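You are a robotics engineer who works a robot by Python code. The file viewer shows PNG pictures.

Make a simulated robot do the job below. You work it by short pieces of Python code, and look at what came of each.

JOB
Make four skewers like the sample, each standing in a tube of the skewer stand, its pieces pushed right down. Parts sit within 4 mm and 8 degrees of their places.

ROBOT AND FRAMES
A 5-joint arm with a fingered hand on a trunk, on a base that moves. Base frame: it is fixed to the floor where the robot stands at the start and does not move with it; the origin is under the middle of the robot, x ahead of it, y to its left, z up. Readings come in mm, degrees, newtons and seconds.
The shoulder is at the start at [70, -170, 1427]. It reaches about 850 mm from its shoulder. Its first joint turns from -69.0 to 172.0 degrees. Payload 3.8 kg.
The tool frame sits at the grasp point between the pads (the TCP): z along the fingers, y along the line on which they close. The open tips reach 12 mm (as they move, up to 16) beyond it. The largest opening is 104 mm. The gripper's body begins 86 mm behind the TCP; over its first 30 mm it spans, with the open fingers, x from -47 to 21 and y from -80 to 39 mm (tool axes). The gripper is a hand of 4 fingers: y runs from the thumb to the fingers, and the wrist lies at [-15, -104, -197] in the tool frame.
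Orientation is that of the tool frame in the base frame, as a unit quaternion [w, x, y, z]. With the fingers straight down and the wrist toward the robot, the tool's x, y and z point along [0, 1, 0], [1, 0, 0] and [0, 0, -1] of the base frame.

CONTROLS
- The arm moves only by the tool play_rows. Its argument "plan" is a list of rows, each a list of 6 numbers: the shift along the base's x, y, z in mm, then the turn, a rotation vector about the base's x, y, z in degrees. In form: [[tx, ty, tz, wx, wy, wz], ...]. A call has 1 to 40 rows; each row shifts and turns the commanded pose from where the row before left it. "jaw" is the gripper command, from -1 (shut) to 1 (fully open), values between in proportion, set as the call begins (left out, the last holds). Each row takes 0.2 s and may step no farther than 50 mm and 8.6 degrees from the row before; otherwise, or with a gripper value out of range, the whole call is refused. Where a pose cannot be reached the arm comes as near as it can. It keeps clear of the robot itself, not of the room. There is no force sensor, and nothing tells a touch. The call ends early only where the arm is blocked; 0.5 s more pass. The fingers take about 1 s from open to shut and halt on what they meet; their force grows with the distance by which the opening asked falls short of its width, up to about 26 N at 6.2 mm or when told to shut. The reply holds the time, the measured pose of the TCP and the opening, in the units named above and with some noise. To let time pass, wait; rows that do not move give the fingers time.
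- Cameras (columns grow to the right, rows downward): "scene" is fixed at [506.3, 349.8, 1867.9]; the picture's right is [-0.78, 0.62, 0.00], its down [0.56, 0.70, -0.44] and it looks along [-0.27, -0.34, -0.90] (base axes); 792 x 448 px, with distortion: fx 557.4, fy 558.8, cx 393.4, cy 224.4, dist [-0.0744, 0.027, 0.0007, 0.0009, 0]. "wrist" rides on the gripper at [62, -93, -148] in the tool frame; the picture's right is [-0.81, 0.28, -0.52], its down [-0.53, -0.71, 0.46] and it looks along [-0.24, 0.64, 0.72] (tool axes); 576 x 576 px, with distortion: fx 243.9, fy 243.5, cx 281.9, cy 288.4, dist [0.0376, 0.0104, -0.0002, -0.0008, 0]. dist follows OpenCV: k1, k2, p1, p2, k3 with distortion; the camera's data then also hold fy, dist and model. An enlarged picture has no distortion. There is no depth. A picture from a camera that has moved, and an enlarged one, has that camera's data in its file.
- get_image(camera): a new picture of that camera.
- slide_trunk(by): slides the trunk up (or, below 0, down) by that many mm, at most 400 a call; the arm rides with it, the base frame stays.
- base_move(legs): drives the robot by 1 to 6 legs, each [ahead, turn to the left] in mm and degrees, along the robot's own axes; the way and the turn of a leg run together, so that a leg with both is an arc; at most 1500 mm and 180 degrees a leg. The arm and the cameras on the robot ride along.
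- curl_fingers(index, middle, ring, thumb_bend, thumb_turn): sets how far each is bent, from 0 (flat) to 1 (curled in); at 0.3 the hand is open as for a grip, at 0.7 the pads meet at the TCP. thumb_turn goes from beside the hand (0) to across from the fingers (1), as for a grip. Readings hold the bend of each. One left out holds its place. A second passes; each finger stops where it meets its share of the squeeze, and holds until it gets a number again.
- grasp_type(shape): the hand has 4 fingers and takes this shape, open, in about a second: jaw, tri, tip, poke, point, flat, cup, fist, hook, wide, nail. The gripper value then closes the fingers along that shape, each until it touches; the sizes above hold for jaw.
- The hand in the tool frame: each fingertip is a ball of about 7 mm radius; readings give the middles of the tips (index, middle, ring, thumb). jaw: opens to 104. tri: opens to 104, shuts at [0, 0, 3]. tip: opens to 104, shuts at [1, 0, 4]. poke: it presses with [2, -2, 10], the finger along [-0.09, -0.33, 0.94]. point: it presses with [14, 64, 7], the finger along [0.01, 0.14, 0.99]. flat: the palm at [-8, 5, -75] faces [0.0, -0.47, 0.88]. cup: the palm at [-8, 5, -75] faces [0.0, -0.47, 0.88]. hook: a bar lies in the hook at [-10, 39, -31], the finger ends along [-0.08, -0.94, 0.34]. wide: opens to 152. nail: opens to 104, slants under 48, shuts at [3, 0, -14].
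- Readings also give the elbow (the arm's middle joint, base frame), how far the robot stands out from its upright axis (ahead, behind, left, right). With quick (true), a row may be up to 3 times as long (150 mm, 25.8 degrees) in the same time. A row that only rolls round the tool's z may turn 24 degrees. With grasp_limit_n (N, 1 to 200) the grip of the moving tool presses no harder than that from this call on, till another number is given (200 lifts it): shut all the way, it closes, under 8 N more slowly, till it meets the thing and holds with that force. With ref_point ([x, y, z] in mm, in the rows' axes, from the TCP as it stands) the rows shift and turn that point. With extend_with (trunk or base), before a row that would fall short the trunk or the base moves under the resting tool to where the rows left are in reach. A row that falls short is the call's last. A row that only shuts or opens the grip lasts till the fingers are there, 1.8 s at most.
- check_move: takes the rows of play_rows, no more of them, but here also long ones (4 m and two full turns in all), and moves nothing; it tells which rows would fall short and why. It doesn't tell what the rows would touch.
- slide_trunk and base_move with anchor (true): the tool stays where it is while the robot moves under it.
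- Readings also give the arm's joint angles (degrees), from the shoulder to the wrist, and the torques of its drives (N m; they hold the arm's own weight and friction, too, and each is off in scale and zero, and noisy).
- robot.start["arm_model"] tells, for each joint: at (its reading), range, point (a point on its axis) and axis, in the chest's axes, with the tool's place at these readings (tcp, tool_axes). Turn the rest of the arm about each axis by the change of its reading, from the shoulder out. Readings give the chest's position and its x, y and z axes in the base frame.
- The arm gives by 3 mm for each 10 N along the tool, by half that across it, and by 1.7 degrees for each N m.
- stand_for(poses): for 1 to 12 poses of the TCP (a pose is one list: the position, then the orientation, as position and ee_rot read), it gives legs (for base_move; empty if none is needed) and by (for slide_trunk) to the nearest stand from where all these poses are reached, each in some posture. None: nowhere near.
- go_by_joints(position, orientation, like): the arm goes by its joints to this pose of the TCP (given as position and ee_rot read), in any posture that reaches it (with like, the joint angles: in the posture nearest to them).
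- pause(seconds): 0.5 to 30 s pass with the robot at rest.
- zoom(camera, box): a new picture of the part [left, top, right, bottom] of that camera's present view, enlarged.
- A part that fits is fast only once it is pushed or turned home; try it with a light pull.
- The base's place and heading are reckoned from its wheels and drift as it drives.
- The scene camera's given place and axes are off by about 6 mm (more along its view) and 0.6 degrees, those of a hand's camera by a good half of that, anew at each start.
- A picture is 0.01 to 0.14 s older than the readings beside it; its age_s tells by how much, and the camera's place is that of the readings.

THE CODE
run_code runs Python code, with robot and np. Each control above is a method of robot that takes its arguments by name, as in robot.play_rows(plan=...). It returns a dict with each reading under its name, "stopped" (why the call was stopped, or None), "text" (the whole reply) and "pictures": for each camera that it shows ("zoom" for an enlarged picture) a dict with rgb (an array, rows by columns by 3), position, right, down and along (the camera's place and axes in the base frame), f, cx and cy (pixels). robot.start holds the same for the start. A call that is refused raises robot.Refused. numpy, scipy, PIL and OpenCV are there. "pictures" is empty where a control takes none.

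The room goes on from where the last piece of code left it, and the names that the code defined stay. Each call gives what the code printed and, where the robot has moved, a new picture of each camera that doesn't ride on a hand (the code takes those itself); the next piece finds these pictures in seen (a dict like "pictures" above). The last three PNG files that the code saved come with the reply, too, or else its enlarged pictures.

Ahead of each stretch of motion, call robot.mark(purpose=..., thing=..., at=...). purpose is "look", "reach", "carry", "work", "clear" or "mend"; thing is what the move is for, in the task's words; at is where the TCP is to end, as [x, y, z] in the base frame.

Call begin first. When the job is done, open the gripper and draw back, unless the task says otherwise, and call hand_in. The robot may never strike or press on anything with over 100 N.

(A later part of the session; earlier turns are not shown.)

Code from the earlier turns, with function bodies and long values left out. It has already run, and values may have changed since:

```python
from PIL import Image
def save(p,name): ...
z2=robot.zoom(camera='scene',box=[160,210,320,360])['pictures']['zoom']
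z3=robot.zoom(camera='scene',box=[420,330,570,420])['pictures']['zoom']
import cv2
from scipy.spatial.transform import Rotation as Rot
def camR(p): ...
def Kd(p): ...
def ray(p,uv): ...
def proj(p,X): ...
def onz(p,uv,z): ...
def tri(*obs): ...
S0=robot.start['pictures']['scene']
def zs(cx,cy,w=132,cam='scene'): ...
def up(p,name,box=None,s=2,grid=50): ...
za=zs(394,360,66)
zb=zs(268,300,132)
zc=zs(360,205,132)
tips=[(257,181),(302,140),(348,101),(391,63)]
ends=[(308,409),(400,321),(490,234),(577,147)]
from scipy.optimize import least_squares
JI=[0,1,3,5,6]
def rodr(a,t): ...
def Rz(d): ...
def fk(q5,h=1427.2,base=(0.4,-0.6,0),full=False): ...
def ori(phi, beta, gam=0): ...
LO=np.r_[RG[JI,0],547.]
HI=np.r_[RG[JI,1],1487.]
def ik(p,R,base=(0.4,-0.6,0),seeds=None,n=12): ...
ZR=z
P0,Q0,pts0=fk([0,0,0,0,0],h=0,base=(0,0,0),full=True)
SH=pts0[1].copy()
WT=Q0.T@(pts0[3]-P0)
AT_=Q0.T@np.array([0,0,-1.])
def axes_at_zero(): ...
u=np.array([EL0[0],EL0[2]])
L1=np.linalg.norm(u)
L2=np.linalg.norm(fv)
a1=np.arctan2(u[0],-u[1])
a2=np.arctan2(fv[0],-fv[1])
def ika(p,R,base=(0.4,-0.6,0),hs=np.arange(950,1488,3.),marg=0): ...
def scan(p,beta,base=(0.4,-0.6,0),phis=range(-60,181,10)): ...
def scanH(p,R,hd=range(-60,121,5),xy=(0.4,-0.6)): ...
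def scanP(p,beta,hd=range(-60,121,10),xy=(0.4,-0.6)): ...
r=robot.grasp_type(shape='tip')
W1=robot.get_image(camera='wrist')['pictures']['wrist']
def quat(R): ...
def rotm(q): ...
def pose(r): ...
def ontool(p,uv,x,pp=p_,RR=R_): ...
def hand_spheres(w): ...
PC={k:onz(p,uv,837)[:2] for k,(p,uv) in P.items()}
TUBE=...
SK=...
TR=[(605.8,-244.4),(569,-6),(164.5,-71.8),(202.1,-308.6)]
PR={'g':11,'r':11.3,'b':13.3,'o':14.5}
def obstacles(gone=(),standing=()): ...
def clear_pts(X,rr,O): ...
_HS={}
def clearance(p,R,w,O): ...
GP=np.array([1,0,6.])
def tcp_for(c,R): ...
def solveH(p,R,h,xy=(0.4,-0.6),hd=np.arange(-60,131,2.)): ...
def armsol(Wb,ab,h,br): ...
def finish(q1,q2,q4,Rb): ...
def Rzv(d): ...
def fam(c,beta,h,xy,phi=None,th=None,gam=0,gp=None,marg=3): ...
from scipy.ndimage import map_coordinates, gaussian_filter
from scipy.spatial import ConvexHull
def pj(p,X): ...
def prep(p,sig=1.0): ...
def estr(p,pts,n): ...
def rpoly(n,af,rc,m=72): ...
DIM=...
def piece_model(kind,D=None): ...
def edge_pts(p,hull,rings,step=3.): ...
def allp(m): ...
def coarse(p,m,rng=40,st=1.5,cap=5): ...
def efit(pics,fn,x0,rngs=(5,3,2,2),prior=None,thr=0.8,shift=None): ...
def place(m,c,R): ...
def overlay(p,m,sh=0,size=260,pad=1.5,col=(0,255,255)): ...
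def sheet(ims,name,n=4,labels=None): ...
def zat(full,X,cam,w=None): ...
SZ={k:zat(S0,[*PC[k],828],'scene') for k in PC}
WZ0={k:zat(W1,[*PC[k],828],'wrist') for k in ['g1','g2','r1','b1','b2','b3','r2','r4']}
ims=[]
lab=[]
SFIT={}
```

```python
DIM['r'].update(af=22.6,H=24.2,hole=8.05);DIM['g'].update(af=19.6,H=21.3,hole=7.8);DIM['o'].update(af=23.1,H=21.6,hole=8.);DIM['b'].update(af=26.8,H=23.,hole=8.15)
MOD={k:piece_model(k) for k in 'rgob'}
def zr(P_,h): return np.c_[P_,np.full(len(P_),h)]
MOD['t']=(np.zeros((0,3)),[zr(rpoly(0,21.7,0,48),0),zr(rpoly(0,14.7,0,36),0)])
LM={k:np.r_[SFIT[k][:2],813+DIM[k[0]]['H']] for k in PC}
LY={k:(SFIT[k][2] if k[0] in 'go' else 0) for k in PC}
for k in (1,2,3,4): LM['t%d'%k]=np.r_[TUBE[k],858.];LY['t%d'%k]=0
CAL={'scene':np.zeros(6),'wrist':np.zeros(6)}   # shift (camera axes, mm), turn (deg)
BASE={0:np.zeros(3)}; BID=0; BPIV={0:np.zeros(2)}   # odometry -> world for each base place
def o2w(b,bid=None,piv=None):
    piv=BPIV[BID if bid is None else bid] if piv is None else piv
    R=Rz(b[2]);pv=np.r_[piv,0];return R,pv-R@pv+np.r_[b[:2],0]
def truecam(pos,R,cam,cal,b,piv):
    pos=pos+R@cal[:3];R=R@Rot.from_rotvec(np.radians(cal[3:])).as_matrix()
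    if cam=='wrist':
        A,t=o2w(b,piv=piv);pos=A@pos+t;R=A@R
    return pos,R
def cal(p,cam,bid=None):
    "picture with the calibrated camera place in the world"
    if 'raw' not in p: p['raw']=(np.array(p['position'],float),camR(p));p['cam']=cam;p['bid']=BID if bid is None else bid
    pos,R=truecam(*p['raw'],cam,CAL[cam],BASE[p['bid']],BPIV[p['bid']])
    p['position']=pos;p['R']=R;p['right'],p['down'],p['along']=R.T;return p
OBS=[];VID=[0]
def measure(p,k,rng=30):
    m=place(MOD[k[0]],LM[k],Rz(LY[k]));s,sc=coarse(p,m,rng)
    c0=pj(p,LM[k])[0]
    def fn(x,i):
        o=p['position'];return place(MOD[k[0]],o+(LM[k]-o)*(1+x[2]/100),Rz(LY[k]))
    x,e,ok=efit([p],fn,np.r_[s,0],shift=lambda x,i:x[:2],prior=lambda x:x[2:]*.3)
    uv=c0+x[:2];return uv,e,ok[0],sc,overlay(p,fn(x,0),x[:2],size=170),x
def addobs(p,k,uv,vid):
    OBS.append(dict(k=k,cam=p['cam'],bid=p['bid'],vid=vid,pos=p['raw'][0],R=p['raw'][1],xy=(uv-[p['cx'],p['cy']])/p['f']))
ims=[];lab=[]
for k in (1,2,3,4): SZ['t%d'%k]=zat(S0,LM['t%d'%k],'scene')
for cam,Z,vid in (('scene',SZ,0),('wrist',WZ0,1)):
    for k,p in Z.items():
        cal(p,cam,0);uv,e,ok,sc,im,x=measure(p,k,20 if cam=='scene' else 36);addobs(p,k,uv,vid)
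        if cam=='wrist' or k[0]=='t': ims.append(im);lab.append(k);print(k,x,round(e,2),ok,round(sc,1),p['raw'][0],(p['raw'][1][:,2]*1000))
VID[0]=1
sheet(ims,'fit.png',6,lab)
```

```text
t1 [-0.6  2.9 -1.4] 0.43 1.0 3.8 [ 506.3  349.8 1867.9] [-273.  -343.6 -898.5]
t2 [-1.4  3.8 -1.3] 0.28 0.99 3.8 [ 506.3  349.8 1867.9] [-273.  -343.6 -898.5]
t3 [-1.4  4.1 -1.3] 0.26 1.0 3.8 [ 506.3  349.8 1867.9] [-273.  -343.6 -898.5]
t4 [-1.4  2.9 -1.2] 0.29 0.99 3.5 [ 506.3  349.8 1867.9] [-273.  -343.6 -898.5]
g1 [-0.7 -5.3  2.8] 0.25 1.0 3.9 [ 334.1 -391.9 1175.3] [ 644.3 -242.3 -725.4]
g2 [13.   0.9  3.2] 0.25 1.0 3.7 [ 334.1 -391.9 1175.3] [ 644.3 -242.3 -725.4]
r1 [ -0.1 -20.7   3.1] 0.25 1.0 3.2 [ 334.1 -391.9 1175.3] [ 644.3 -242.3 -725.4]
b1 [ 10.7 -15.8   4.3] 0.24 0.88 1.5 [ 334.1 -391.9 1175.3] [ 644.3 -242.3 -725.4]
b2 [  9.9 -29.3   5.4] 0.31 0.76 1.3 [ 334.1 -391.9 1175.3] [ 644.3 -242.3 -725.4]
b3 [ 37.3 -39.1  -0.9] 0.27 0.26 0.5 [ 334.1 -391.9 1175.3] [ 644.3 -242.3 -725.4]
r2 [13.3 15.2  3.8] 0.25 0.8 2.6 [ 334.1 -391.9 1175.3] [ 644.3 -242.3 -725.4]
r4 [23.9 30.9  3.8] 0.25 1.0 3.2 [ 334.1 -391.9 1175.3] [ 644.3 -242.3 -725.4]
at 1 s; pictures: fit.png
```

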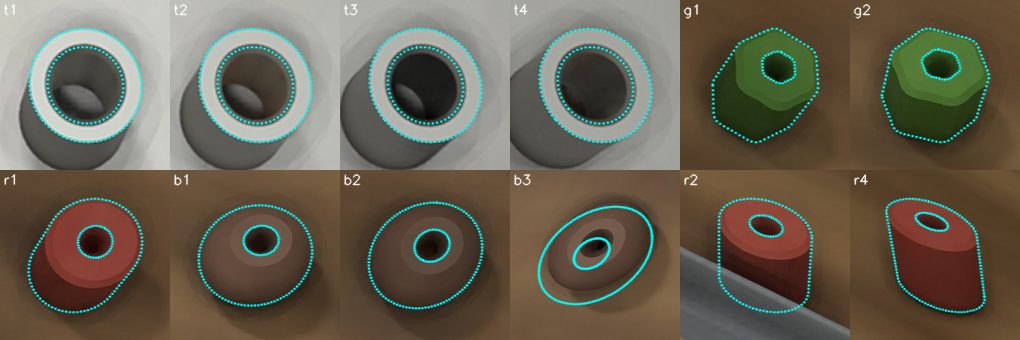

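```python
OBS[:]=[o for o in OBS if not(o['k']=='b3' and o['cam']=='wrist')]
MOD['t']=(np.zeros((0,3)),[zr(rpoly(0,22,0,48),0),zr(rpoly(0,14.8,0,36),0)])
from scipy.sparse import lil_matrix
ZTAB=[813.,858.]   # table top, tube top
BPRI={}
def lmz(k,zt):
    if k[0]=='t': return zt[1]
    if k[0] in 'rgob' and k!='o3': return zt[0]+DIM[k[0]]['H']
    return None
def ba(verbose=True):
    ks=sorted({o['k'] for o in OBS});bids=sorted({o['bid'] for o in OBS if o['cam']=='wrist'}-{0});vids=sorted({o['vid'] for o in OBS if o['cam']=='wrist'})
    x0=np.r_[CAL['scene'],CAL['wrist'],ZTAB,np.concatenate([LM[k] for k in ks]),np.concatenate([BASE[b] for b in bids]+[[]]),np.zeros(6*len(vids))]
    iL=14;iB=iL+3*len(ks);iV=iB+3*len(bids)
    G={}
    for o in OBS: G.setdefault((o['cam'],o['vid'] if o['cam']=='wrist' else 0,o['bid'] if o['cam']=='wrist' else 0),[]).append(o)
    GG=[(g,os[0]['pos'],os[0]['R'],np.array([ks.index(o['k']) for o in os]),np.array([o['xy'] for o in os]),os) for g,os in G.items()]
    def res(x,det=False):
        L=x[iL:iB].reshape(-1,3);out=[];D=[]
        for (cam,vid,bid),pos,R,ii,xy,os in GG:
            b=np.zeros(3) if bid==0 else x[iB+3*bids.index(bid):][:3]
            c=x[:6] if cam=='scene' else x[6:12]+x[iV+6*vids.index(vid):][:6]
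            P_,R_=truecam(pos,R,cam,c,b,BPIV[bid]);Xc=(L[ii]-P_)@R_;e=Xc[:,:2]/Xc[:,2:]-xy
            d=np.linalg.norm(Xc,axis=1);mm=e*(Xc[:,2]**2/d)[:,None]
            out.append((mm/(0.12+d*.0002)[:,None]).ravel());D+=[(cam,vid,o['k'],round(float(np.linalg.norm(m)),2)) for o,m in zip(os,mm)]
        if det:return D
        return np.concatenate(out)
    def pri(x):
        L=x[iL:iB].reshape(-1,3)
        o=[x[:6]/[4,4,8,.45,.45,.45],x[6:12]/[2.5,2.5,4,.3,.3,.3],[(L[i,2]-lmz(k,x[12:14]))/.25 for i,k in enumerate(ks) if lmz(k,x[12:14]) is not None],[(x[13]-x[12]-45)/10],
           (x[iV:].reshape(-1,6)/[.25,.25,.25,.06,.06,.06]).ravel(),(x[iB:iV].reshape(-1,3)/[30,30,5]).ravel(),[(L[i,2]-LM[k][2])/20 for i,k in enumerate(ks)]]
        return np.concatenate(o)
    def f(x):
        r_=res(x);return np.r_[np.sign(r_)*np.sqrt(2*4*(np.sqrt(1+r_**2/4)-1)),pri(x)]
    q=least_squares(f,x0,max_nfev=15,x_scale='jac');x=q.x
    sd=np.sqrt(np.diag(np.linalg.pinv(q.jac.T@q.jac)))
    CAL['scene']=x[:6].copy();CAL['wrist']=x[6:12].copy();ZTAB[:]=x[12:14]
    for i,k in enumerate(ks):LM[k]=x[iL+3*i:][:3].copy()
    for i,b in enumerate(bids):BASE[b]=x[iB+3*i:][:3].copy()
    if verbose:
        with np.printoptions(precision=2):
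            print('scene',x[:6],sd[:6]);print('wrist',x[6:12],sd[6:12]);print('z',x[12:14],sd[12:14]);print('base',{b:BASE[b] for b in bids[-4:]})
        D=res(x,True);print('n',len(D),'rms',np.sqrt(np.mean([d[3]**2 for d in D])).round(2),sorted(D,key=lambda d:-d[3])[:5])
ba()
for k in LM:print(k,LM[k],end='; ')
```

```text
scene [-1.11  0.79  5.68 -0.32 -0.14 -0.1 ] [3.63 3.67 7.16 0.2  0.2  0.26]
wrist [ 0.83 -0.87 -4.81  0.1   0.07  0.01] [2.41 2.38 3.24 0.25 0.25 0.2 ]
z [807.14 855.07] [3.54 7.29]
base {}
n 27 rms 0.05 [('scene', 0, 'g1', 0.14), ('scene', 0, 'g2', 0.11), ('scene', 0, 'r1', 0.11), ('scene', 0, 'b2', 0.11), ('scene', 0, 'b1', 0.1)]
g1 [ 546.2 -406.7  828.4]; g2 [ 531.9 -315.6  828.4]; r1 [ 462.9 -395.7  831.3]; b1 [ 461.4 -349.7  830.2]; b2 [ 417.2 -386.3  830.2]; b3 [ 329.8 -345.5  830.1]; r2 [ 626.2 -189.2  831.3]; r3 [332.6 -19.2 831.3]; g3 [311.7  51.7 828.4]; o1 [389.2  32.6 828.7]; o2 [452.7  31.2 828.7]; o3 [ 286.2 -187.8  834.6]; o4 [180.9 -29.4 828.7]; g4 [ 203.1 -385.8  828.4]; r4 [697.9 -41.3 831.4]; b4 [530.3  77.4 830.1]; t1 [319.  243.5 855.1]; t2 [273.5 288.8 855.1]; t3 [227.9 334.2 855.1]; t4 [182.5 379.4 855.1];
at 1 s; pictures: none, as the robot has not moved
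```

```python
def angles(R):
    "phi, beta, gam of ori()"
    up=R.T@np.array([0,0,1.]); beta=np.degrees(np.arcsin(np.clip(up[0],-1,1))); gam=np.degrees(np.arctan2(-up[1],-up[2]))
    M=R@ori(0,beta,gam).T; return np.degrees(np.arctan2(M[1,0],M[0,0])),beta,gam
assert np.allclose(angles(ori(33,-50,7)),(33,-50,7))
def chest(r):
    c=np.array(r['chest position']);ax=np.array(r['chest axes']);return (c[0],c[1],np.degrees(np.arctan2(ax[0,1],ax[0,0]))),c[2]
def qof(r): return np.array(r['joint angles'])[JI]
LAST=[r]
def show(r):
    LAST[0]=r;p,R=pose(r)
    print('t',r['time'],'stop',r['stopped'],'tcp',p,'ang',np.array(angles(R)),'w',r['gripper_width'],'q',qof(r),'chest',np.array(chest(r)[0]),chest(r)[1],'tq',np.array(r['joint torques'])[JI].round(2).tolist())
    return r
def turn(legs):
    global BID
    r=robot.base_move(legs=legs);old=BID;BID=max(BASE)+1;BPIV[BID]=np.array(r['chest position'][:2])
    A,t=o2w(BASE[old],old);pv=np.r_[BPIV[BID],0];BASE[BID]=np.r_[(A@pv+t-pv)[:2],BASE[old][2]]
    return show(r)
print(fam([438,-103,830],25,1427,(-51,-21),phi=9.2))
robot.mark(purpose='reach',thing='skewer',at=[438,-103,830])
r=turn([[-55,48]]);print(r['text'])
W2=cal(robot.get_image(camera='wrist')['pictures']['wrist'],'wrist');up(W2,'w.png',s=1.5)
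```

```text
[(np.float64(9.2), np.float64(47.63), array([-39.8,  42.2,  86.1,  -5.5,  86.3]))]
t 3.6 stop None tcp [ 576.5  -14.  1027.8] ang [47.3  0.  -0. ] w 103.7 q [-53.  105.  101.8 -11.8 105. ] chest [-47.9 -21.5  47.5] 1427.7 tq [8.06, 7.36, -0.4, -0.24, 0.1]
time: 3.6
position: [576.5, -14.0, 1027.8]
ee_rot: [0.0, 0.364, 0.931, 0.0]
gripper_width: 103.7
shape: tip
bend: [0.3, 0.93, 0.95, 0.3, 0.97]
fingertips: [[1.0, 58.2, 2.3], [-8.9, -3.1, -47.1], [-24.7, -7.4, -55.5], [-0.2, -60.0, 1.8]]
joint angles: [-53.0, 105.0, 0.0, 101.8, 0.0, -11.8, 105.0]
joint torques: [8.06, 7.36, -0.02, -0.4, 0.01, -0.24, 0.1]
elbow: [426.9, -240.0, 1457.1]
trunk travel left (down, up): [-880.0, 60.0]
robot x, y, heading: [-51.9, -22.3, 47.4]
stands out: [494.0, 272.0, 309.0, 564.0]
chest position: [-47.9, -21.5, 1427.7]
chest axes: [[0.6762, 0.7367, 0.0002], [-0.7367, 0.6762, 0.0005], [0.0002, -0.0005, 1.0]]
at 4 s; pictures: scene, w.png
```

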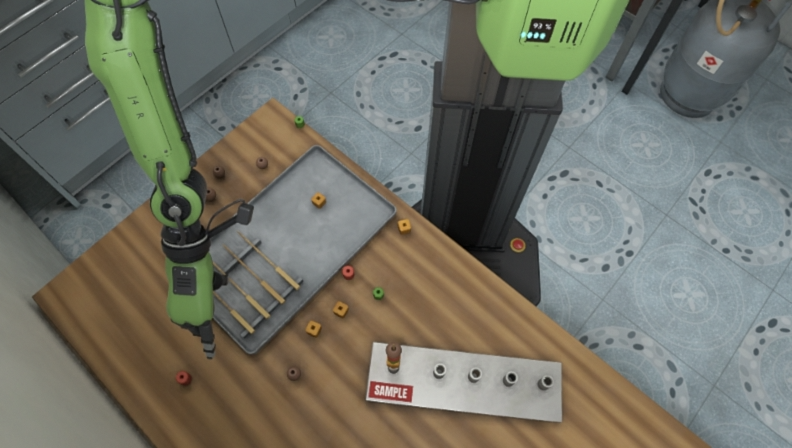

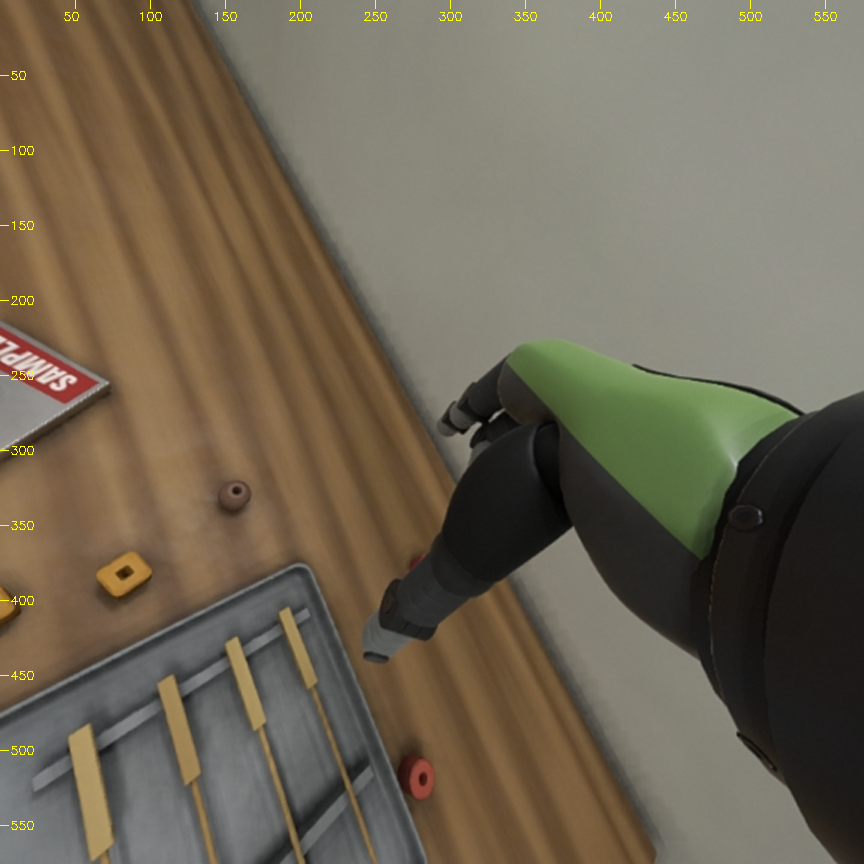

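```python
GONE=set()
def occluded(pw,X,r):
    "is the line from the camera to X cut by the hand?"
    p,R=pose(r);A,t=o2w(BASE[BID]);C,rr,ID=hand_spheres(round(r['gripper_width']));k=ID<16 if pw['cam']=='wrist' else ID<99
    Cw=(p+C[k]@R.T)@A.T+t;o=pw['position'];d=X-o;L=np.linalg.norm(d);d=d/L
    s=np.clip((Cw-o)@d,0,L-12);return (np.linalg.norm(Cw-o-s[:,None]*d,axis=1)-rr[k]-10*s/L).min()<0
def look(names=None,rng=40,name='fit.png',add=True,maxd=520,quiet=False):
    r=LAST[0];W=cal(robot.get_image(camera='wrist')['pictures']['wrist'],'wrist');VID[0]+=1;ims=[];lab=[];out={}
    for k in (names or [k for k in LM if k not in GONE and k[0] in 'rgobt']):
        Xc=(LM[k]-W['position'])@W['R']
        if Xc[2]<40 or np.linalg.norm(Xc)>maxd: continue
        c=proj(W,LM[k]-[0,0,8]);m=16*244/Xc[2]+8
        if not(m<c[0]<576-m and m<c[1]<576-m) or (names is None and occluded(W,LM[k]-[0,0,6],r)): continue
        if k[0]=='t' and (W['position'][2]-LM[k][2])/np.linalg.norm(Xc)<.3: continue
        w=max(96,min(200,5*m));p=cal(zs(c[0],c[1],w,'wrist'),'wrist');prep(p)
        uv,e,ok,sc,im,x=measure(p,k,rng);good=ok>.7 and e<.45 and abs(x[2])<7
        ims.append(im);lab.append(k+('' if good else ' X'));out[k]=(p,uv,good)
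        if not quiet:print(k,x,round(e,2),ok,round(sc,1),good)
        if good and add:addobs(p,k,uv,VID[0])
    if ims and name:sheet(ims,name,6,lab)
    return W,out
W2,o=look(rng=70);ba()
```

```text
r2 [19.5 13.8 -0.7] 0.42 0.96 3.8 True
o2 [28.7  8.7  0.6] 0.49 0.99 4.1 False
b4 [26.  10.9  1. ] 0.24 0.93 2.4 True
scene [-0.78  1.11  3.57 -0.39 -0.14 -0.11] [3.63 3.65 7.04 0.19 0.2  0.26]
wrist [ 0.54 -0.34 -3.03  0.11  0.08  0.03] [2.4  2.37 3.15 0.21 0.25 0.18]
z [804.51 852.29] [3.45 7.28]
base {1: array([-3.99,  0.65,  0.35])}
n 29 rms 0.06 [('scene', 0, 'g1', 0.18), ('scene', 0, 'b2', 0.12), ('scene', 0, 'g2', 0.11), ('scene', 0, 'r1', 0.11), ('scene', 0, 'b1', 0.11)]
at 4 s; pictures: fit.png
```

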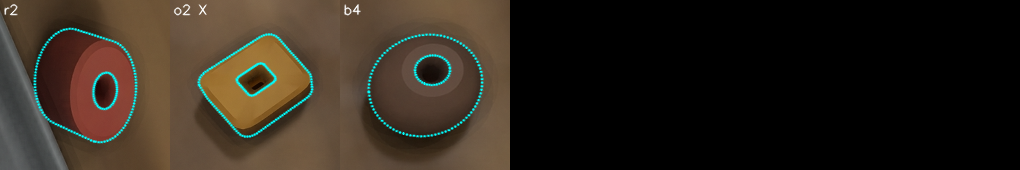

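```python
addobs(o['o2'][0],'o2',o['o2'][1],VID[0]);ba(False)
import inspect
from scipy.interpolate import BSpline
def w2o(X):
    A,t=o2w(BASE[BID]);return A.T@(np.array(X,float)-t)
def wpose(r):
    p,R=pose(r);A,t=o2w(BASE[BID]);return A@p+t,A@R
def ik5(c,beta,gam,base,h,q0,gp):
    upt=ori(0,beta,gam).T@np.array([0,0,1.])
    def f(q):
        P_,Q=fk(q,h,base);return np.r_[P_+Q@gp-c,(Q.T@np.array([0,0,1.])-upt)*300]
    s=least_squares(f,q0,max_nfev=40);return s.x,np.sqrt(2*s.cost)
def plan(ctrl,r=None,gp=None,v=34,wmax=7.,acc=11,vend=None,w=40,O=None,held=None,deg=3):
    "ctrl: control points (x,y,z in the world, beta[, gam]) of a smooth path of the pinch point"
    r=r or LAST[0];gp=GP if gp is None else gp;base,h=chest(r);p0,R0_=pose(r);_,b0,g0=angles(R0_)
    C=np.array([np.r_[p0+R0_@gp,b0,g0]]+[np.r_[w2o(c[:3]),c[3],c[4] if len(c)>4 else 0] for c in ctrl])
    k=min(deg,len(C)-1);kn=np.r_[np.zeros(k),np.linspace(0,1,len(C)-k+1),np.ones(k)];S=BSpline(kn,C,k)
    ts=np.linspace(0,1,61);q=qof(r);Q=[];PP=[];RR=[];err=0
    for t in ts:
        s=S(t);q,e=ik5(s[:3],s[3],s[4],base,h,q,gp);err=max(err,e);Q.append(q);a,b=fk(q,h,base);PP.append(a);RR.append(b)
    Q=np.array(Q);PP=np.array(PP)
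    ds=[max(np.linalg.norm(PP[i+1]-PP[i]),np.degrees(Rot.from_matrix(RR[i+1]@RR[i].T).magnitude())*v/wmax,np.abs(Q[i+1]-Q[i]).max()*v/9.)+1e-6 for i in range(60)]
    sl=np.r_[0,np.cumsum(ds)];L=sl[-1];ae=vend or acc
    for n in range(1,41):
        sp=np.minimum(np.minimum(acc*(np.arange(n)+.7),ae*(np.arange(n)[::-1]+.7)),v)
        if sp.sum()>=L:break
    si=np.cumsum(sp)/sp.sum()*L;rows=[];pa,Ra=p0,R0_
    for t in np.interp(si,sl,ts):
        s=S(t);qq,e=ik5(s[:3],s[3],s[4],base,h,np.array([np.interp(t,ts,Q[:,j]) for j in range(5)]),gp);pb,Rb=fk(qq,h,base)
        rows.append([float(x) for x in np.r_[pb-pa,np.degrees(Rot.from_matrix(Rb@Ra.T).as_rotvec())]]);pa,Ra=pb,Rb
    marg=min((Q-LO[:5]).min(),(HI[:5]-Q).min());A,t_=o2w(BASE[BID]);cl=None
    if O is not None:
        cl=(1e9,);tb=1e9
        for i in range(0,61):
            X,rr,ID=body(Q[i],h,base,w,held);tt,oo=clear_pts(X@A.T+t_,rr,O);tb=min(tb,tt[0])
            if oo[0]<cl[0]:cl=(round(float(oo[0]),1),oo[1],int(ID[oo[2]]),i)
        cl=cl+(round(float(tb),1),)
    an=np.array(angles(A@Ra));ck=robot.check_move(plan=rows)['text'].split('\n')[0]
    print('rows',len(rows),'ikerr %.2f'%err,'jmarg %.0f'%marg,'end q',Q[-1],'ang',an,'clear',cl,'|',ck)
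    return dict(rows=rows,p=pa,R=Ra,ok=err<.3 and marg>1 and 'every row' in ck,cl=cl,q=Q[-1])
def body(q,h,base,w,held=None):
    if w not in _HS:_HS[w]=hand_spheres(w)
    C,rr,ID=_HS[w];P_,R_,pts=fk(q,h,base,True);X=P_+C@R_.T
    fa=pts[3]+(pts[2]-pts[3])*np.linspace(0,1,8)[:,None];X=np.vstack([X,fa]);rr=np.r_[rr,np.full(8,52)];ID=np.r_[ID,np.full(8,20)]
    if held is not None: X=np.vstack([X,P_+held[0]@R_.T]);rr=np.r_[rr,held[1]];ID=np.r_[ID,np.full(len(held[1]),30)]
    return X,rr,ID
def go(pl,**kw):
    assert pl['ok'];r=show(robot.play_rows(plan=pl['rows'],**kw));p,R=pose(r)
    with np.printoptions(precision=2):print('   miss',p-pl['p'],np.degrees(Rot.from_matrix(R@pl['R'].T).as_rotvec()))
    return r
# skewer model: origin at the handle's end, axis along +z
SD=dict(L=185.,Lh=60.5,a=8.,d=3.5,cone=8.)
def skewer_model(D=None,rod=True):
    D=D or SD;A=rpoly(4,D['a'],1.,24);hull=np.vstack([zr(A,0),zr(A,D['Lh'])])
    return hull
def sk_model(p,c,R,D=None,z0=None,z1=None):
    D=D or SD;hull=skewer_model(D)@R.T+c;ax=R[:,2];n=np.cross(ax,c+ax*120-p['position']);n/=np.linalg.norm(n)
    lines=[np.array([c+ax*(z0 or D['Lh']+3)+s*n*D['d']/2,c+ax*(D['L']-D['cone'])+s*n*D['d']/2,c+ax*D['L']+s*n*.4]) for s in (-1,1)]
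    return hull,lines+[np.array([c+ax*D['L']+n*.5,c+ax*D['L']-n*.5])]
def lieR(yaw,pitch):
    ax=np.array([np.cos(np.radians(yaw))*np.cos(np.radians(pitch)),np.sin(np.radians(yaw))*np.cos(np.radians(pitch)),np.sin(np.radians(pitch))]);x=np.cross([0,0,1],ax);x/=np.linalg.norm(x);return np.c_[x,np.cross(ax,x),ax]
SKF={};ims=[]
cal(z2,'scene',0);cal(zb,'scene',0);cal(S0,'scene',0);prep(z2);prep(zb)
for i,(t,e) in enumerate(zip(tips[::-1],ends[::-1])):
    T=onz(z2,t,826);E=onz(zb,e,830);yw=np.degrees(np.arctan2(*(T-E)[[1,0]]))
    c=proj(W2,E*.8+T*.2);pw=prep(cal(zs(c[0],c[1],130,'wrist'),'wrist'))
    pics=[z2,zb,pw]
    def fn(x,j):
        D=dict(SD,L=x[5],Lh=x[6],a=x[7],d=x[8]);return sk_model(pics[j],x[:3],lieR(x[3],x[4]),D)
    x0=np.r_[E[:2],826,yw,0,185,60.5,8,3.5]
    x,e_,ok=efit(pics,fn,x0,rngs=(14,8,5,3,2),prior=lambda x:(x-x0)*.05);print(i+1,x,e_,ok);SKF[i+1]=x
    ims+=[overlay(z2,fn(x,0),size=330,pad=1.1),overlay(zb,(fn(x,1)[0],[]),size=330,pad=1.3),overlay(pw,(fn(x,2)[0],[]),size=330,pad=1.3)]
sheet(ims[:9],'fit.png',3)
```

```text
1 [432.  -50.7 832.3 -81.3  -8.4 198.9  61.4   8.2   2.9] 0.25014392347996584 [np.float64(1.0), np.float64(0.39), np.float64(0.28)]
2 [470.9 -43.8 825.5 -80.5  -0.9 186.6  61.3   8.8   3.4] 0.2429452092846806 [np.float64(1.0), np.float64(0.66), np.float64(0.42)]
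3 [510.2 -37.2 825.2 -80.4  -0.2 185.7  61.2   8.8   3.4] 0.2340750420839972 [np.float64(1.0), np.float64(0.9), np.float64(0.47)]
4 [549.5 -30.6 825.  -80.4  -0.  185.2  61.1   8.8   3.4] 0.009046575513139556 [np.float64(1.0), np.float64(0.83), np.float64(0.53)]
at 4 s; pictures: fit.png
```

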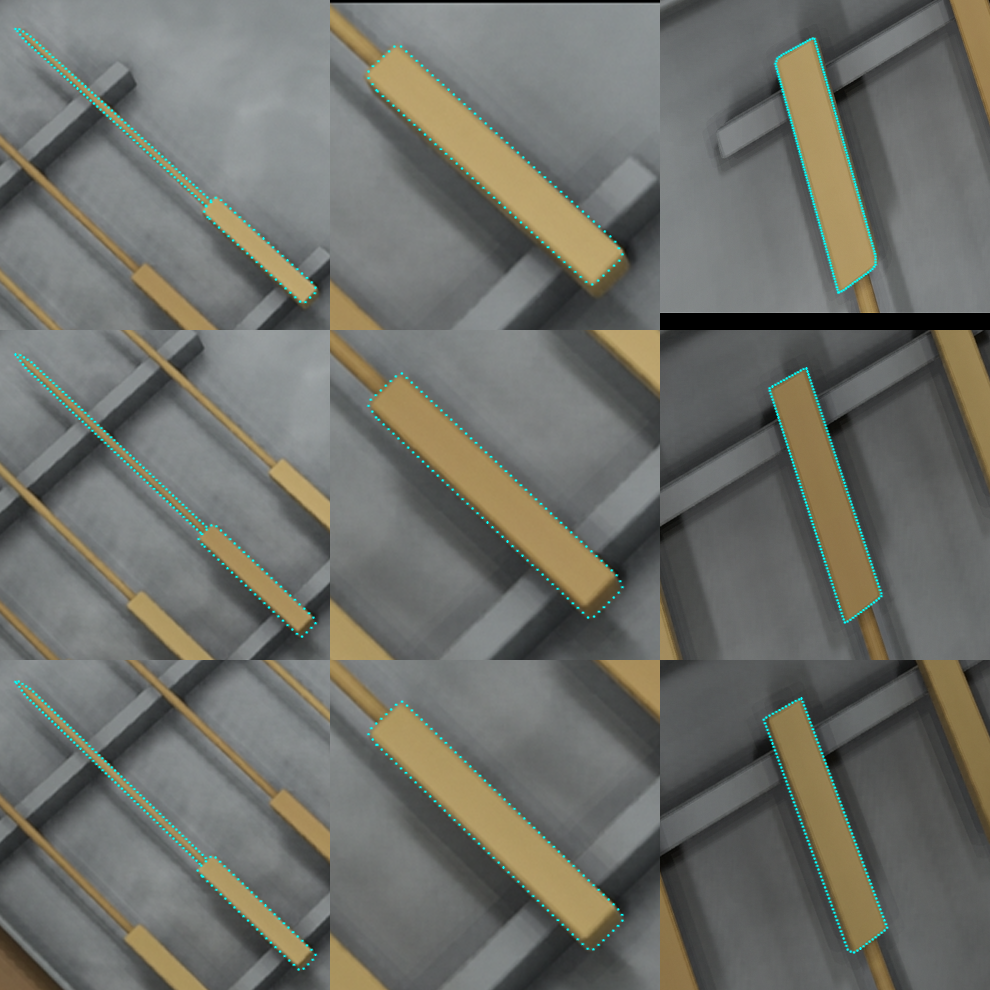

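```python
SD.update(a=8.8,Lh=61.1,d=3.4,L=185.2)
SKF[1][:5]=[431.8,-50.5,825.2,-80.5,0]
def refresh():
    global TR,RAIL,PLATE
    for p in (S0,z2,zb,zc,za,z3): cal(p,'scene',0)
    zt=ZTAB[0]
    for k in PC: PC[k]=LM[k][:2].copy()
    for k in (1,2,3,4): TUBE[k]=LM['t%d'%k][:2].copy()
    TUBE[0]=onz(za,(392,86),zt+163)[:2]
    TR=[onz(z2,(195,183),zt+14)[:2],onz(z2,(428,424),zt+14)[:2],onz(zc,(612,255),zt+14)[:2],onz(S0,(317,146),zt+14)[:2]]
    RAIL=[(onz(zb,(243,424),zt+17)[:2],onz(zb,(597,92),zt+17)[:2]),(onz(z2,(279,243),zt+20)[:2],onz(z2,(457,88),zt+20)[:2])]
    for k in SK: x=SKF[k];SK[k]=(x[:2],x[:2]+lieR(x[3],0)[:2,2]*185)
STAND={}
def obstacles(gone=(),standing=None):
    zt=ZTAB[0];gone=set(gone)|GONE;standing=STAND if standing is None else standing
    O=[('rim',TR[i],TR[(i+1)%4],2.5,zt+14) for i in range(4)]
    O+=[('rail',*RAIL[0],4.5,zt+17),('rail',*RAIL[1],4.5,zt+20)]
    O+=[(k,v,v,PR[k[0]],LM[k][2]) for k,v in PC.items() if k not in gone]
    O+=[('sk%d'%k,a,b,4.5,zt+26) for k,(a,b) in SK.items() if 'sk%d'%k not in gone]
    O+=[('tube%d'%k,v,v,11,ZTAB[1]) for k,v in TUBE.items()]+[('plate',TUBE[0]+[11,11],TUBE[4]+[11,11],55,zt+8)]
    for k,n in [(0,4)]+list(standing.items()):
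        O.append(('rod%d'%k,TUBE[k],TUBE[k],2.5,zt+194)); O.append(('hdl%d'%k,TUBE[k],TUBE[k],5.5,zt+70))
        if n: O.append(('stack%d'%k,TUBE[k],TUBE[k],14,zt+70+23*n))
    return O
def clear_pts(X,rr,O):
    best=((X[:,2]-rr).min()-ZTAB[0],'table',int((X[:,2]-rr).argmin())); res=[]
    for n,a,b,r,top in O:
        a=np.array(a,float);d=np.array(b,float)-a
        t=np.clip((X[:,:2]-a)@d/(d@d+1e-9),0,1)
        dh=np.linalg.norm(X[:,:2]-a-t[:,None]*d,axis=1)-r; dz=X[:,2]-top
        s=np.where((dh>0)&(dz>0),np.hypot(dh,dz),np.maximum(dh,dz))-rr
        i=s.argmin();res.append((s[i],n,int(i)))
    return best,min(res)
refresh();print(TR,RAIL,TUBE,ZTAB)
def jw(w): return float(2*w/104-1)
x=SKF[1];g=x[:3]+lieR(x[3],0)[:,2]*53;print(g)
pl=plan([np.r_[g+[20,10,130],20],np.r_[g+[0,0,50],25]],O=obstacles())
robot.mark(purpose='reach',thing='skewer',at=[float(v) for v in w2o(g)])
r=go(pl,jaw=jw(28));print(r['fingertips'],r['bend'])
W,o=look(rng=50);up(W,'w.png',s=1.5)
```

```text
[array([ 613.9, -240.8]), array([576.4,  -2.3]), array([171.6, -68.4]), array([ 210.2, -304.7])] [(array([568.2, -42.3]), array([414.9, -65.6])), (array([ 589.9, -164.7]), array([ 436. , -187.1]))] {1: array([319.4, 245.8]), 2: array([273.5, 291.5]), 3: array([227.6, 337.1]), 4: array([181.9, 382.7]), 0: array([378.2, 185.4])} [np.float64(803.1761661523457), np.float64(850.2341288488494)]
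[ 440.5 -102.8  825.2]
rows 13 ikerr 0.00 jmarg 12 end q [-46.6  53.4  92.1  -1.6  90.8] ang [19. 25. -0.] clear (39.8, 'sk2', 0, 60, 64.3) | every row is in reach
t 7.2 stop None tcp [ 443.6 -108.8  880.5] ang [19.  24.9  0.2] w 28.8 q [-47.1  54.   92.8  -2.   91.2] chest [-46.8 -21.1  47.4] 1426.6 tq [-1.68, 8.16, 2.65, 0.25, 0.17]
   miss [-1.41  1.1   0.28] [-0.17  0.09  0.38]
[[0.2, 21.4, 3.9], [-8.9, -3.1, -47.1], [-24.7, -7.4, -55.5], [0.1, -22.4, 2.2]] [0.59, 0.93, 0.95, 0.59, 1.0]
r3 [-3.1  6.9 -0.9] 0.49 0.96 3.9 False
o1 [-2.6  7.2 -0.5] 0.25 1.0 4.1 True
o2 [-3.6  7.  -0.4] 0.25 1.0 4.2 True
r4 [-4.6  4.4 -0.1] 0.24 1.0 4.1 True
b4 [-3.7  4.2  0.3] 0.25 0.98 2.7 True
at 7 s; pictures: scene, fit.png, w.png
```

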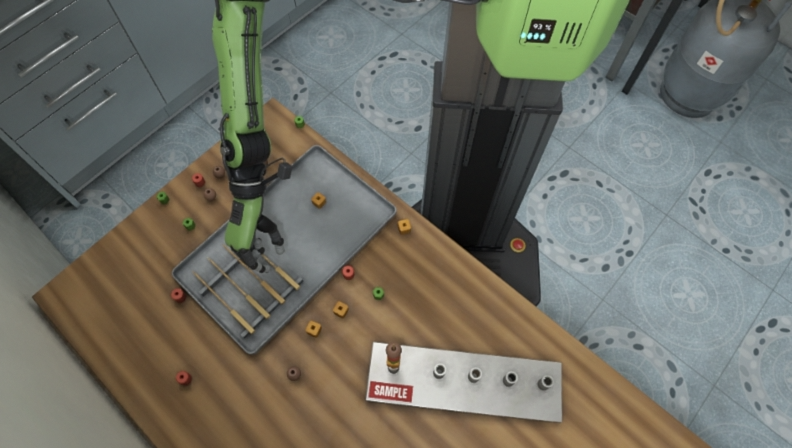

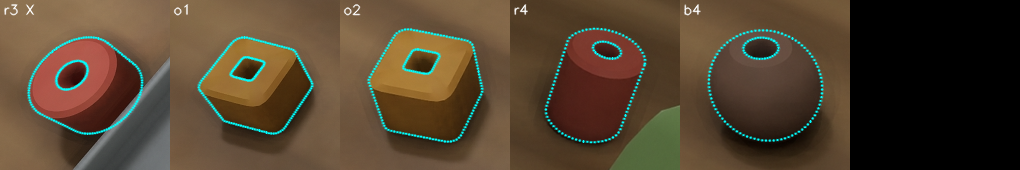

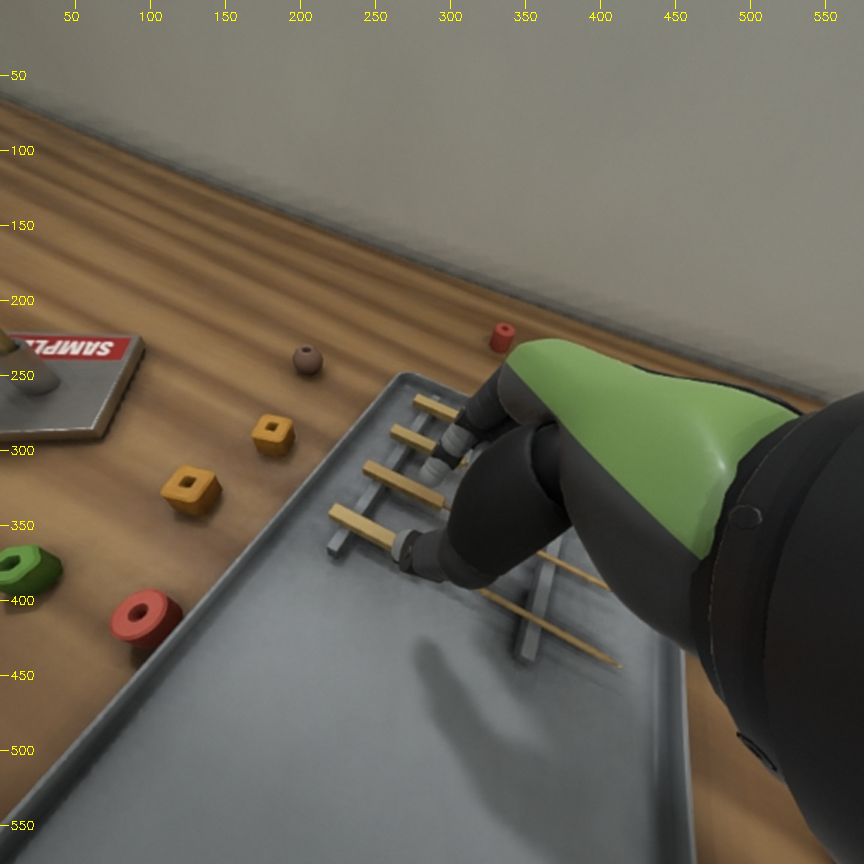

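```python
addobs(o['r3'][0],'r3',o['r3'][1],VID[0]);ba();refresh()
GP=np.array([0.2,-0.4,3.])
def fit_sk(k,W,extra=()):
    x0=SKF[k].copy();c0=x0[:3];ax=lieR(x0[3],0)[:,2]
    pa=prep(cal(zs(*proj(W,c0+ax*25),96,'wrist'),'wrist'));pb=prep(cal(zs(*proj(W,c0+ax*160),120,'wrist'),'wrist'))
    pics=[z2,zb,pa,pb]
    def fn(x,j): return sk_model(pics[j],x[:3],lieR(x[3],x[4]))
    x,e_,ok=efit(pics,fn,x0[:5],rngs=(12,8,5,3,2),prior=lambda x:np.r_[(x[:4]-x0[:4])*.05,x[4]*3]);print(k,x,e_,ok);SKF[k][:5]=x
    return [overlay(zb,(fn(x,1)[0],[]),size=450,pad=1.3),overlay(pa,(fn(x,2)[0],[]),size=450,pad=1.3),overlay(pb,fn(x,3),size=450,pad=1.1)]
def tips_overlay(p,r,size=450):
    P_,R_=wpose(r);im=p['rgb'].copy()
    for f in (r['fingertips'][0],r['fingertips'][3]):
        X=P_+R_@np.array(f);c=pj(p,X)[0];d=((X-p['position'])@p['R'])[2]
        cv2.circle(im,(int(c[0]*16),int(c[1]*16)),int(7*p['f']/d*16),(255,0,0),1,cv2.LINE_AA,4)
    h,w=im.shape[:2];im=im[:,(w-h)//2:(w+h)//2];return cv2.resize(im,(size,size),interpolation=cv2.INTER_CUBIC)
ims=fit_sk(1,W)
P_,R_=wpose(r);ps=prep(cal(zs(*proj(S0,P_),100),'scene'));pw=prep(cal(zs(*proj(W,P_),110,'wrist'),'wrist'))
sheet(ims+[tips_overlay(ps,r),tips_overlay(pw,r)],'fit.png',3)
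r2_=robot.pause(seconds=0.5);show(r2_)
```

```text
scene [-0.16  3.09 -0.27 -0.41 -0.11 -0.11] [3.17 3.31 5.92 0.16 0.16 0.22]
wrist [-0.31 -1.28 -2.47  0.1   0.09  0.03] [1.86 1.22 3.08 0.12 0.18 0.15]
z [802.56 848.9 ] [2.9  7.22]
base {1: array([-2.34,  1.9 ,  0.32])}
n 35 rms 0.08 [('scene', 0, 'g1', 0.14), ('scene', 0, 'r4', 0.14), ('wrist', 3, 'b4', 0.14), ('scene', 0, 'r1', 0.13), ('scene', 0, 'r2', 0.12)]
1 [432.4 -48.5 824.4 -80.4  -0.2] 0.25874718706307953 [np.float64(1.0), np.float64(0.4), np.float64(0.19), np.float64(0.48)]
t 7.7 stop None tcp [ 443.6 -108.9  880.5] ang [19.  24.9  0.2] w 28.8 q [-47.1  54.   92.8  -2.   91.2] chest [-46.8 -21.1  47.4] 1426.6 tq [-1.21, 7.95, 2.38, 0.34, 0.13]
at 8 s; pictures: scene, fit.png
```

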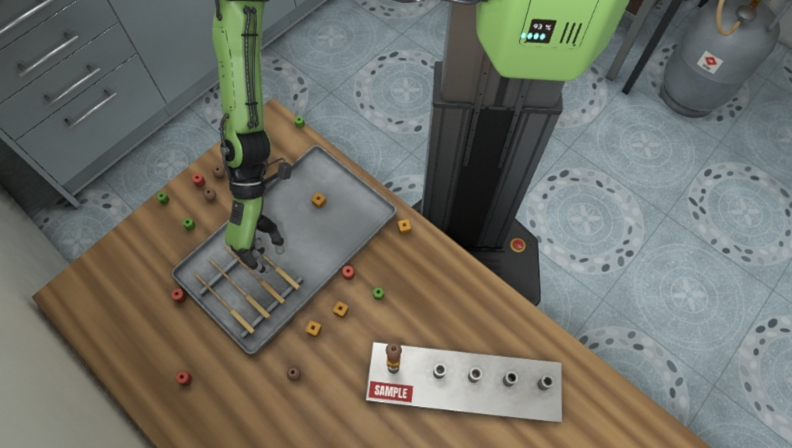

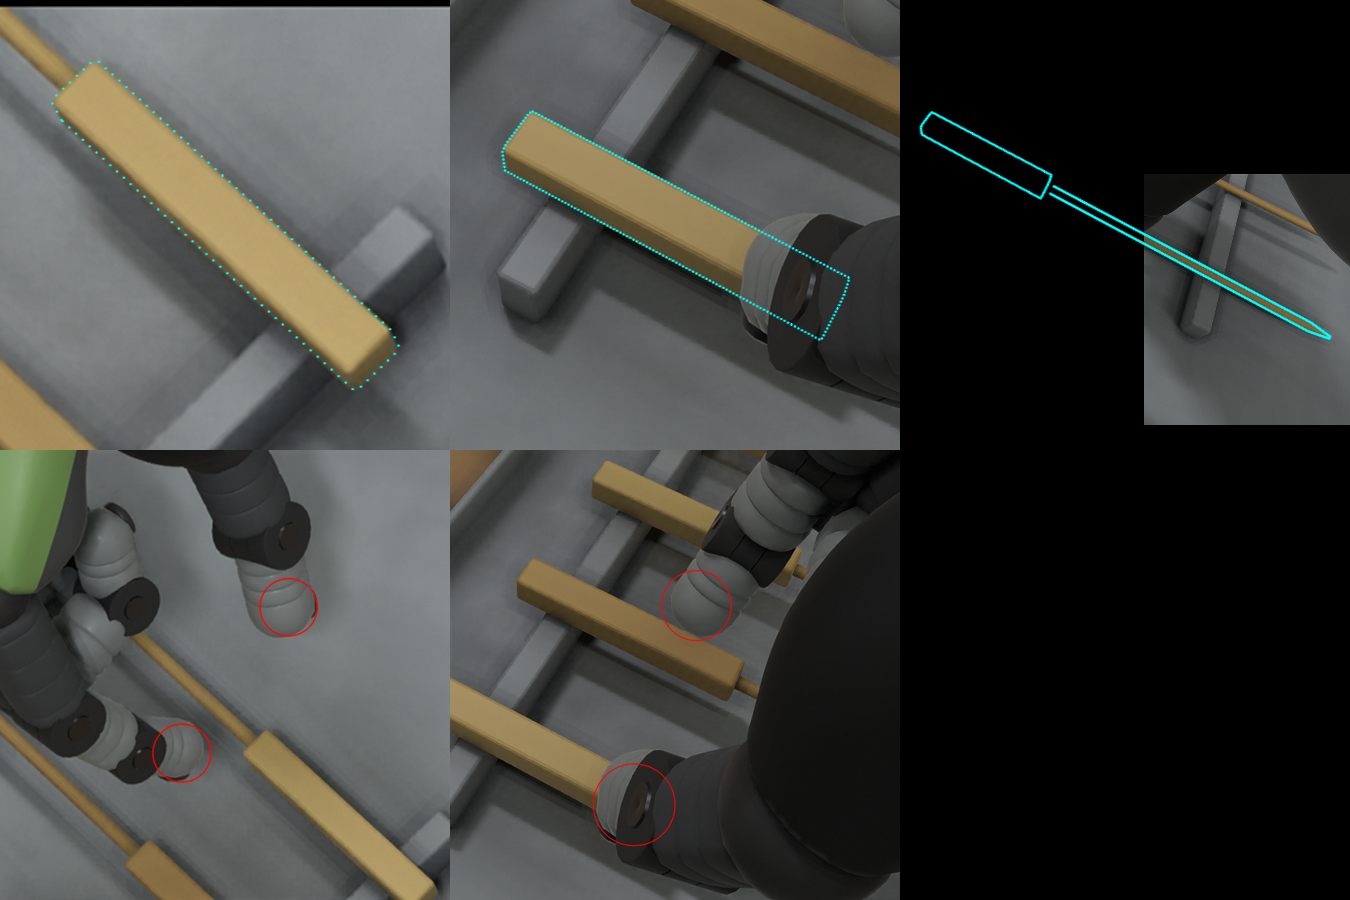

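```python
ims=[];FT=[]
for cam,full,w in (('scene',S0,40),('wrist',W,44)):
    for i in (0,3):
        X=P_+R_@np.array(r['fingertips'][i]);p=prep(cal(zs(*proj(full,X),w,cam),cam),2);FT.append((p,i,X))
        im=tips_overlay(p,r,500);im=np.clip(im.astype(float)*1.6,0,255).astype(np.uint8);ims.append(im)
sheet(ims,'fit.png',2)
ps2=prep(cal(zs(*proj(S0,P_+[0,-10,40]),160),'scene'));up(ps2,'z.png',box=[200,0,600,447],s=2)
```

```text
at 8 s; pictures: fit.png, z.png
```

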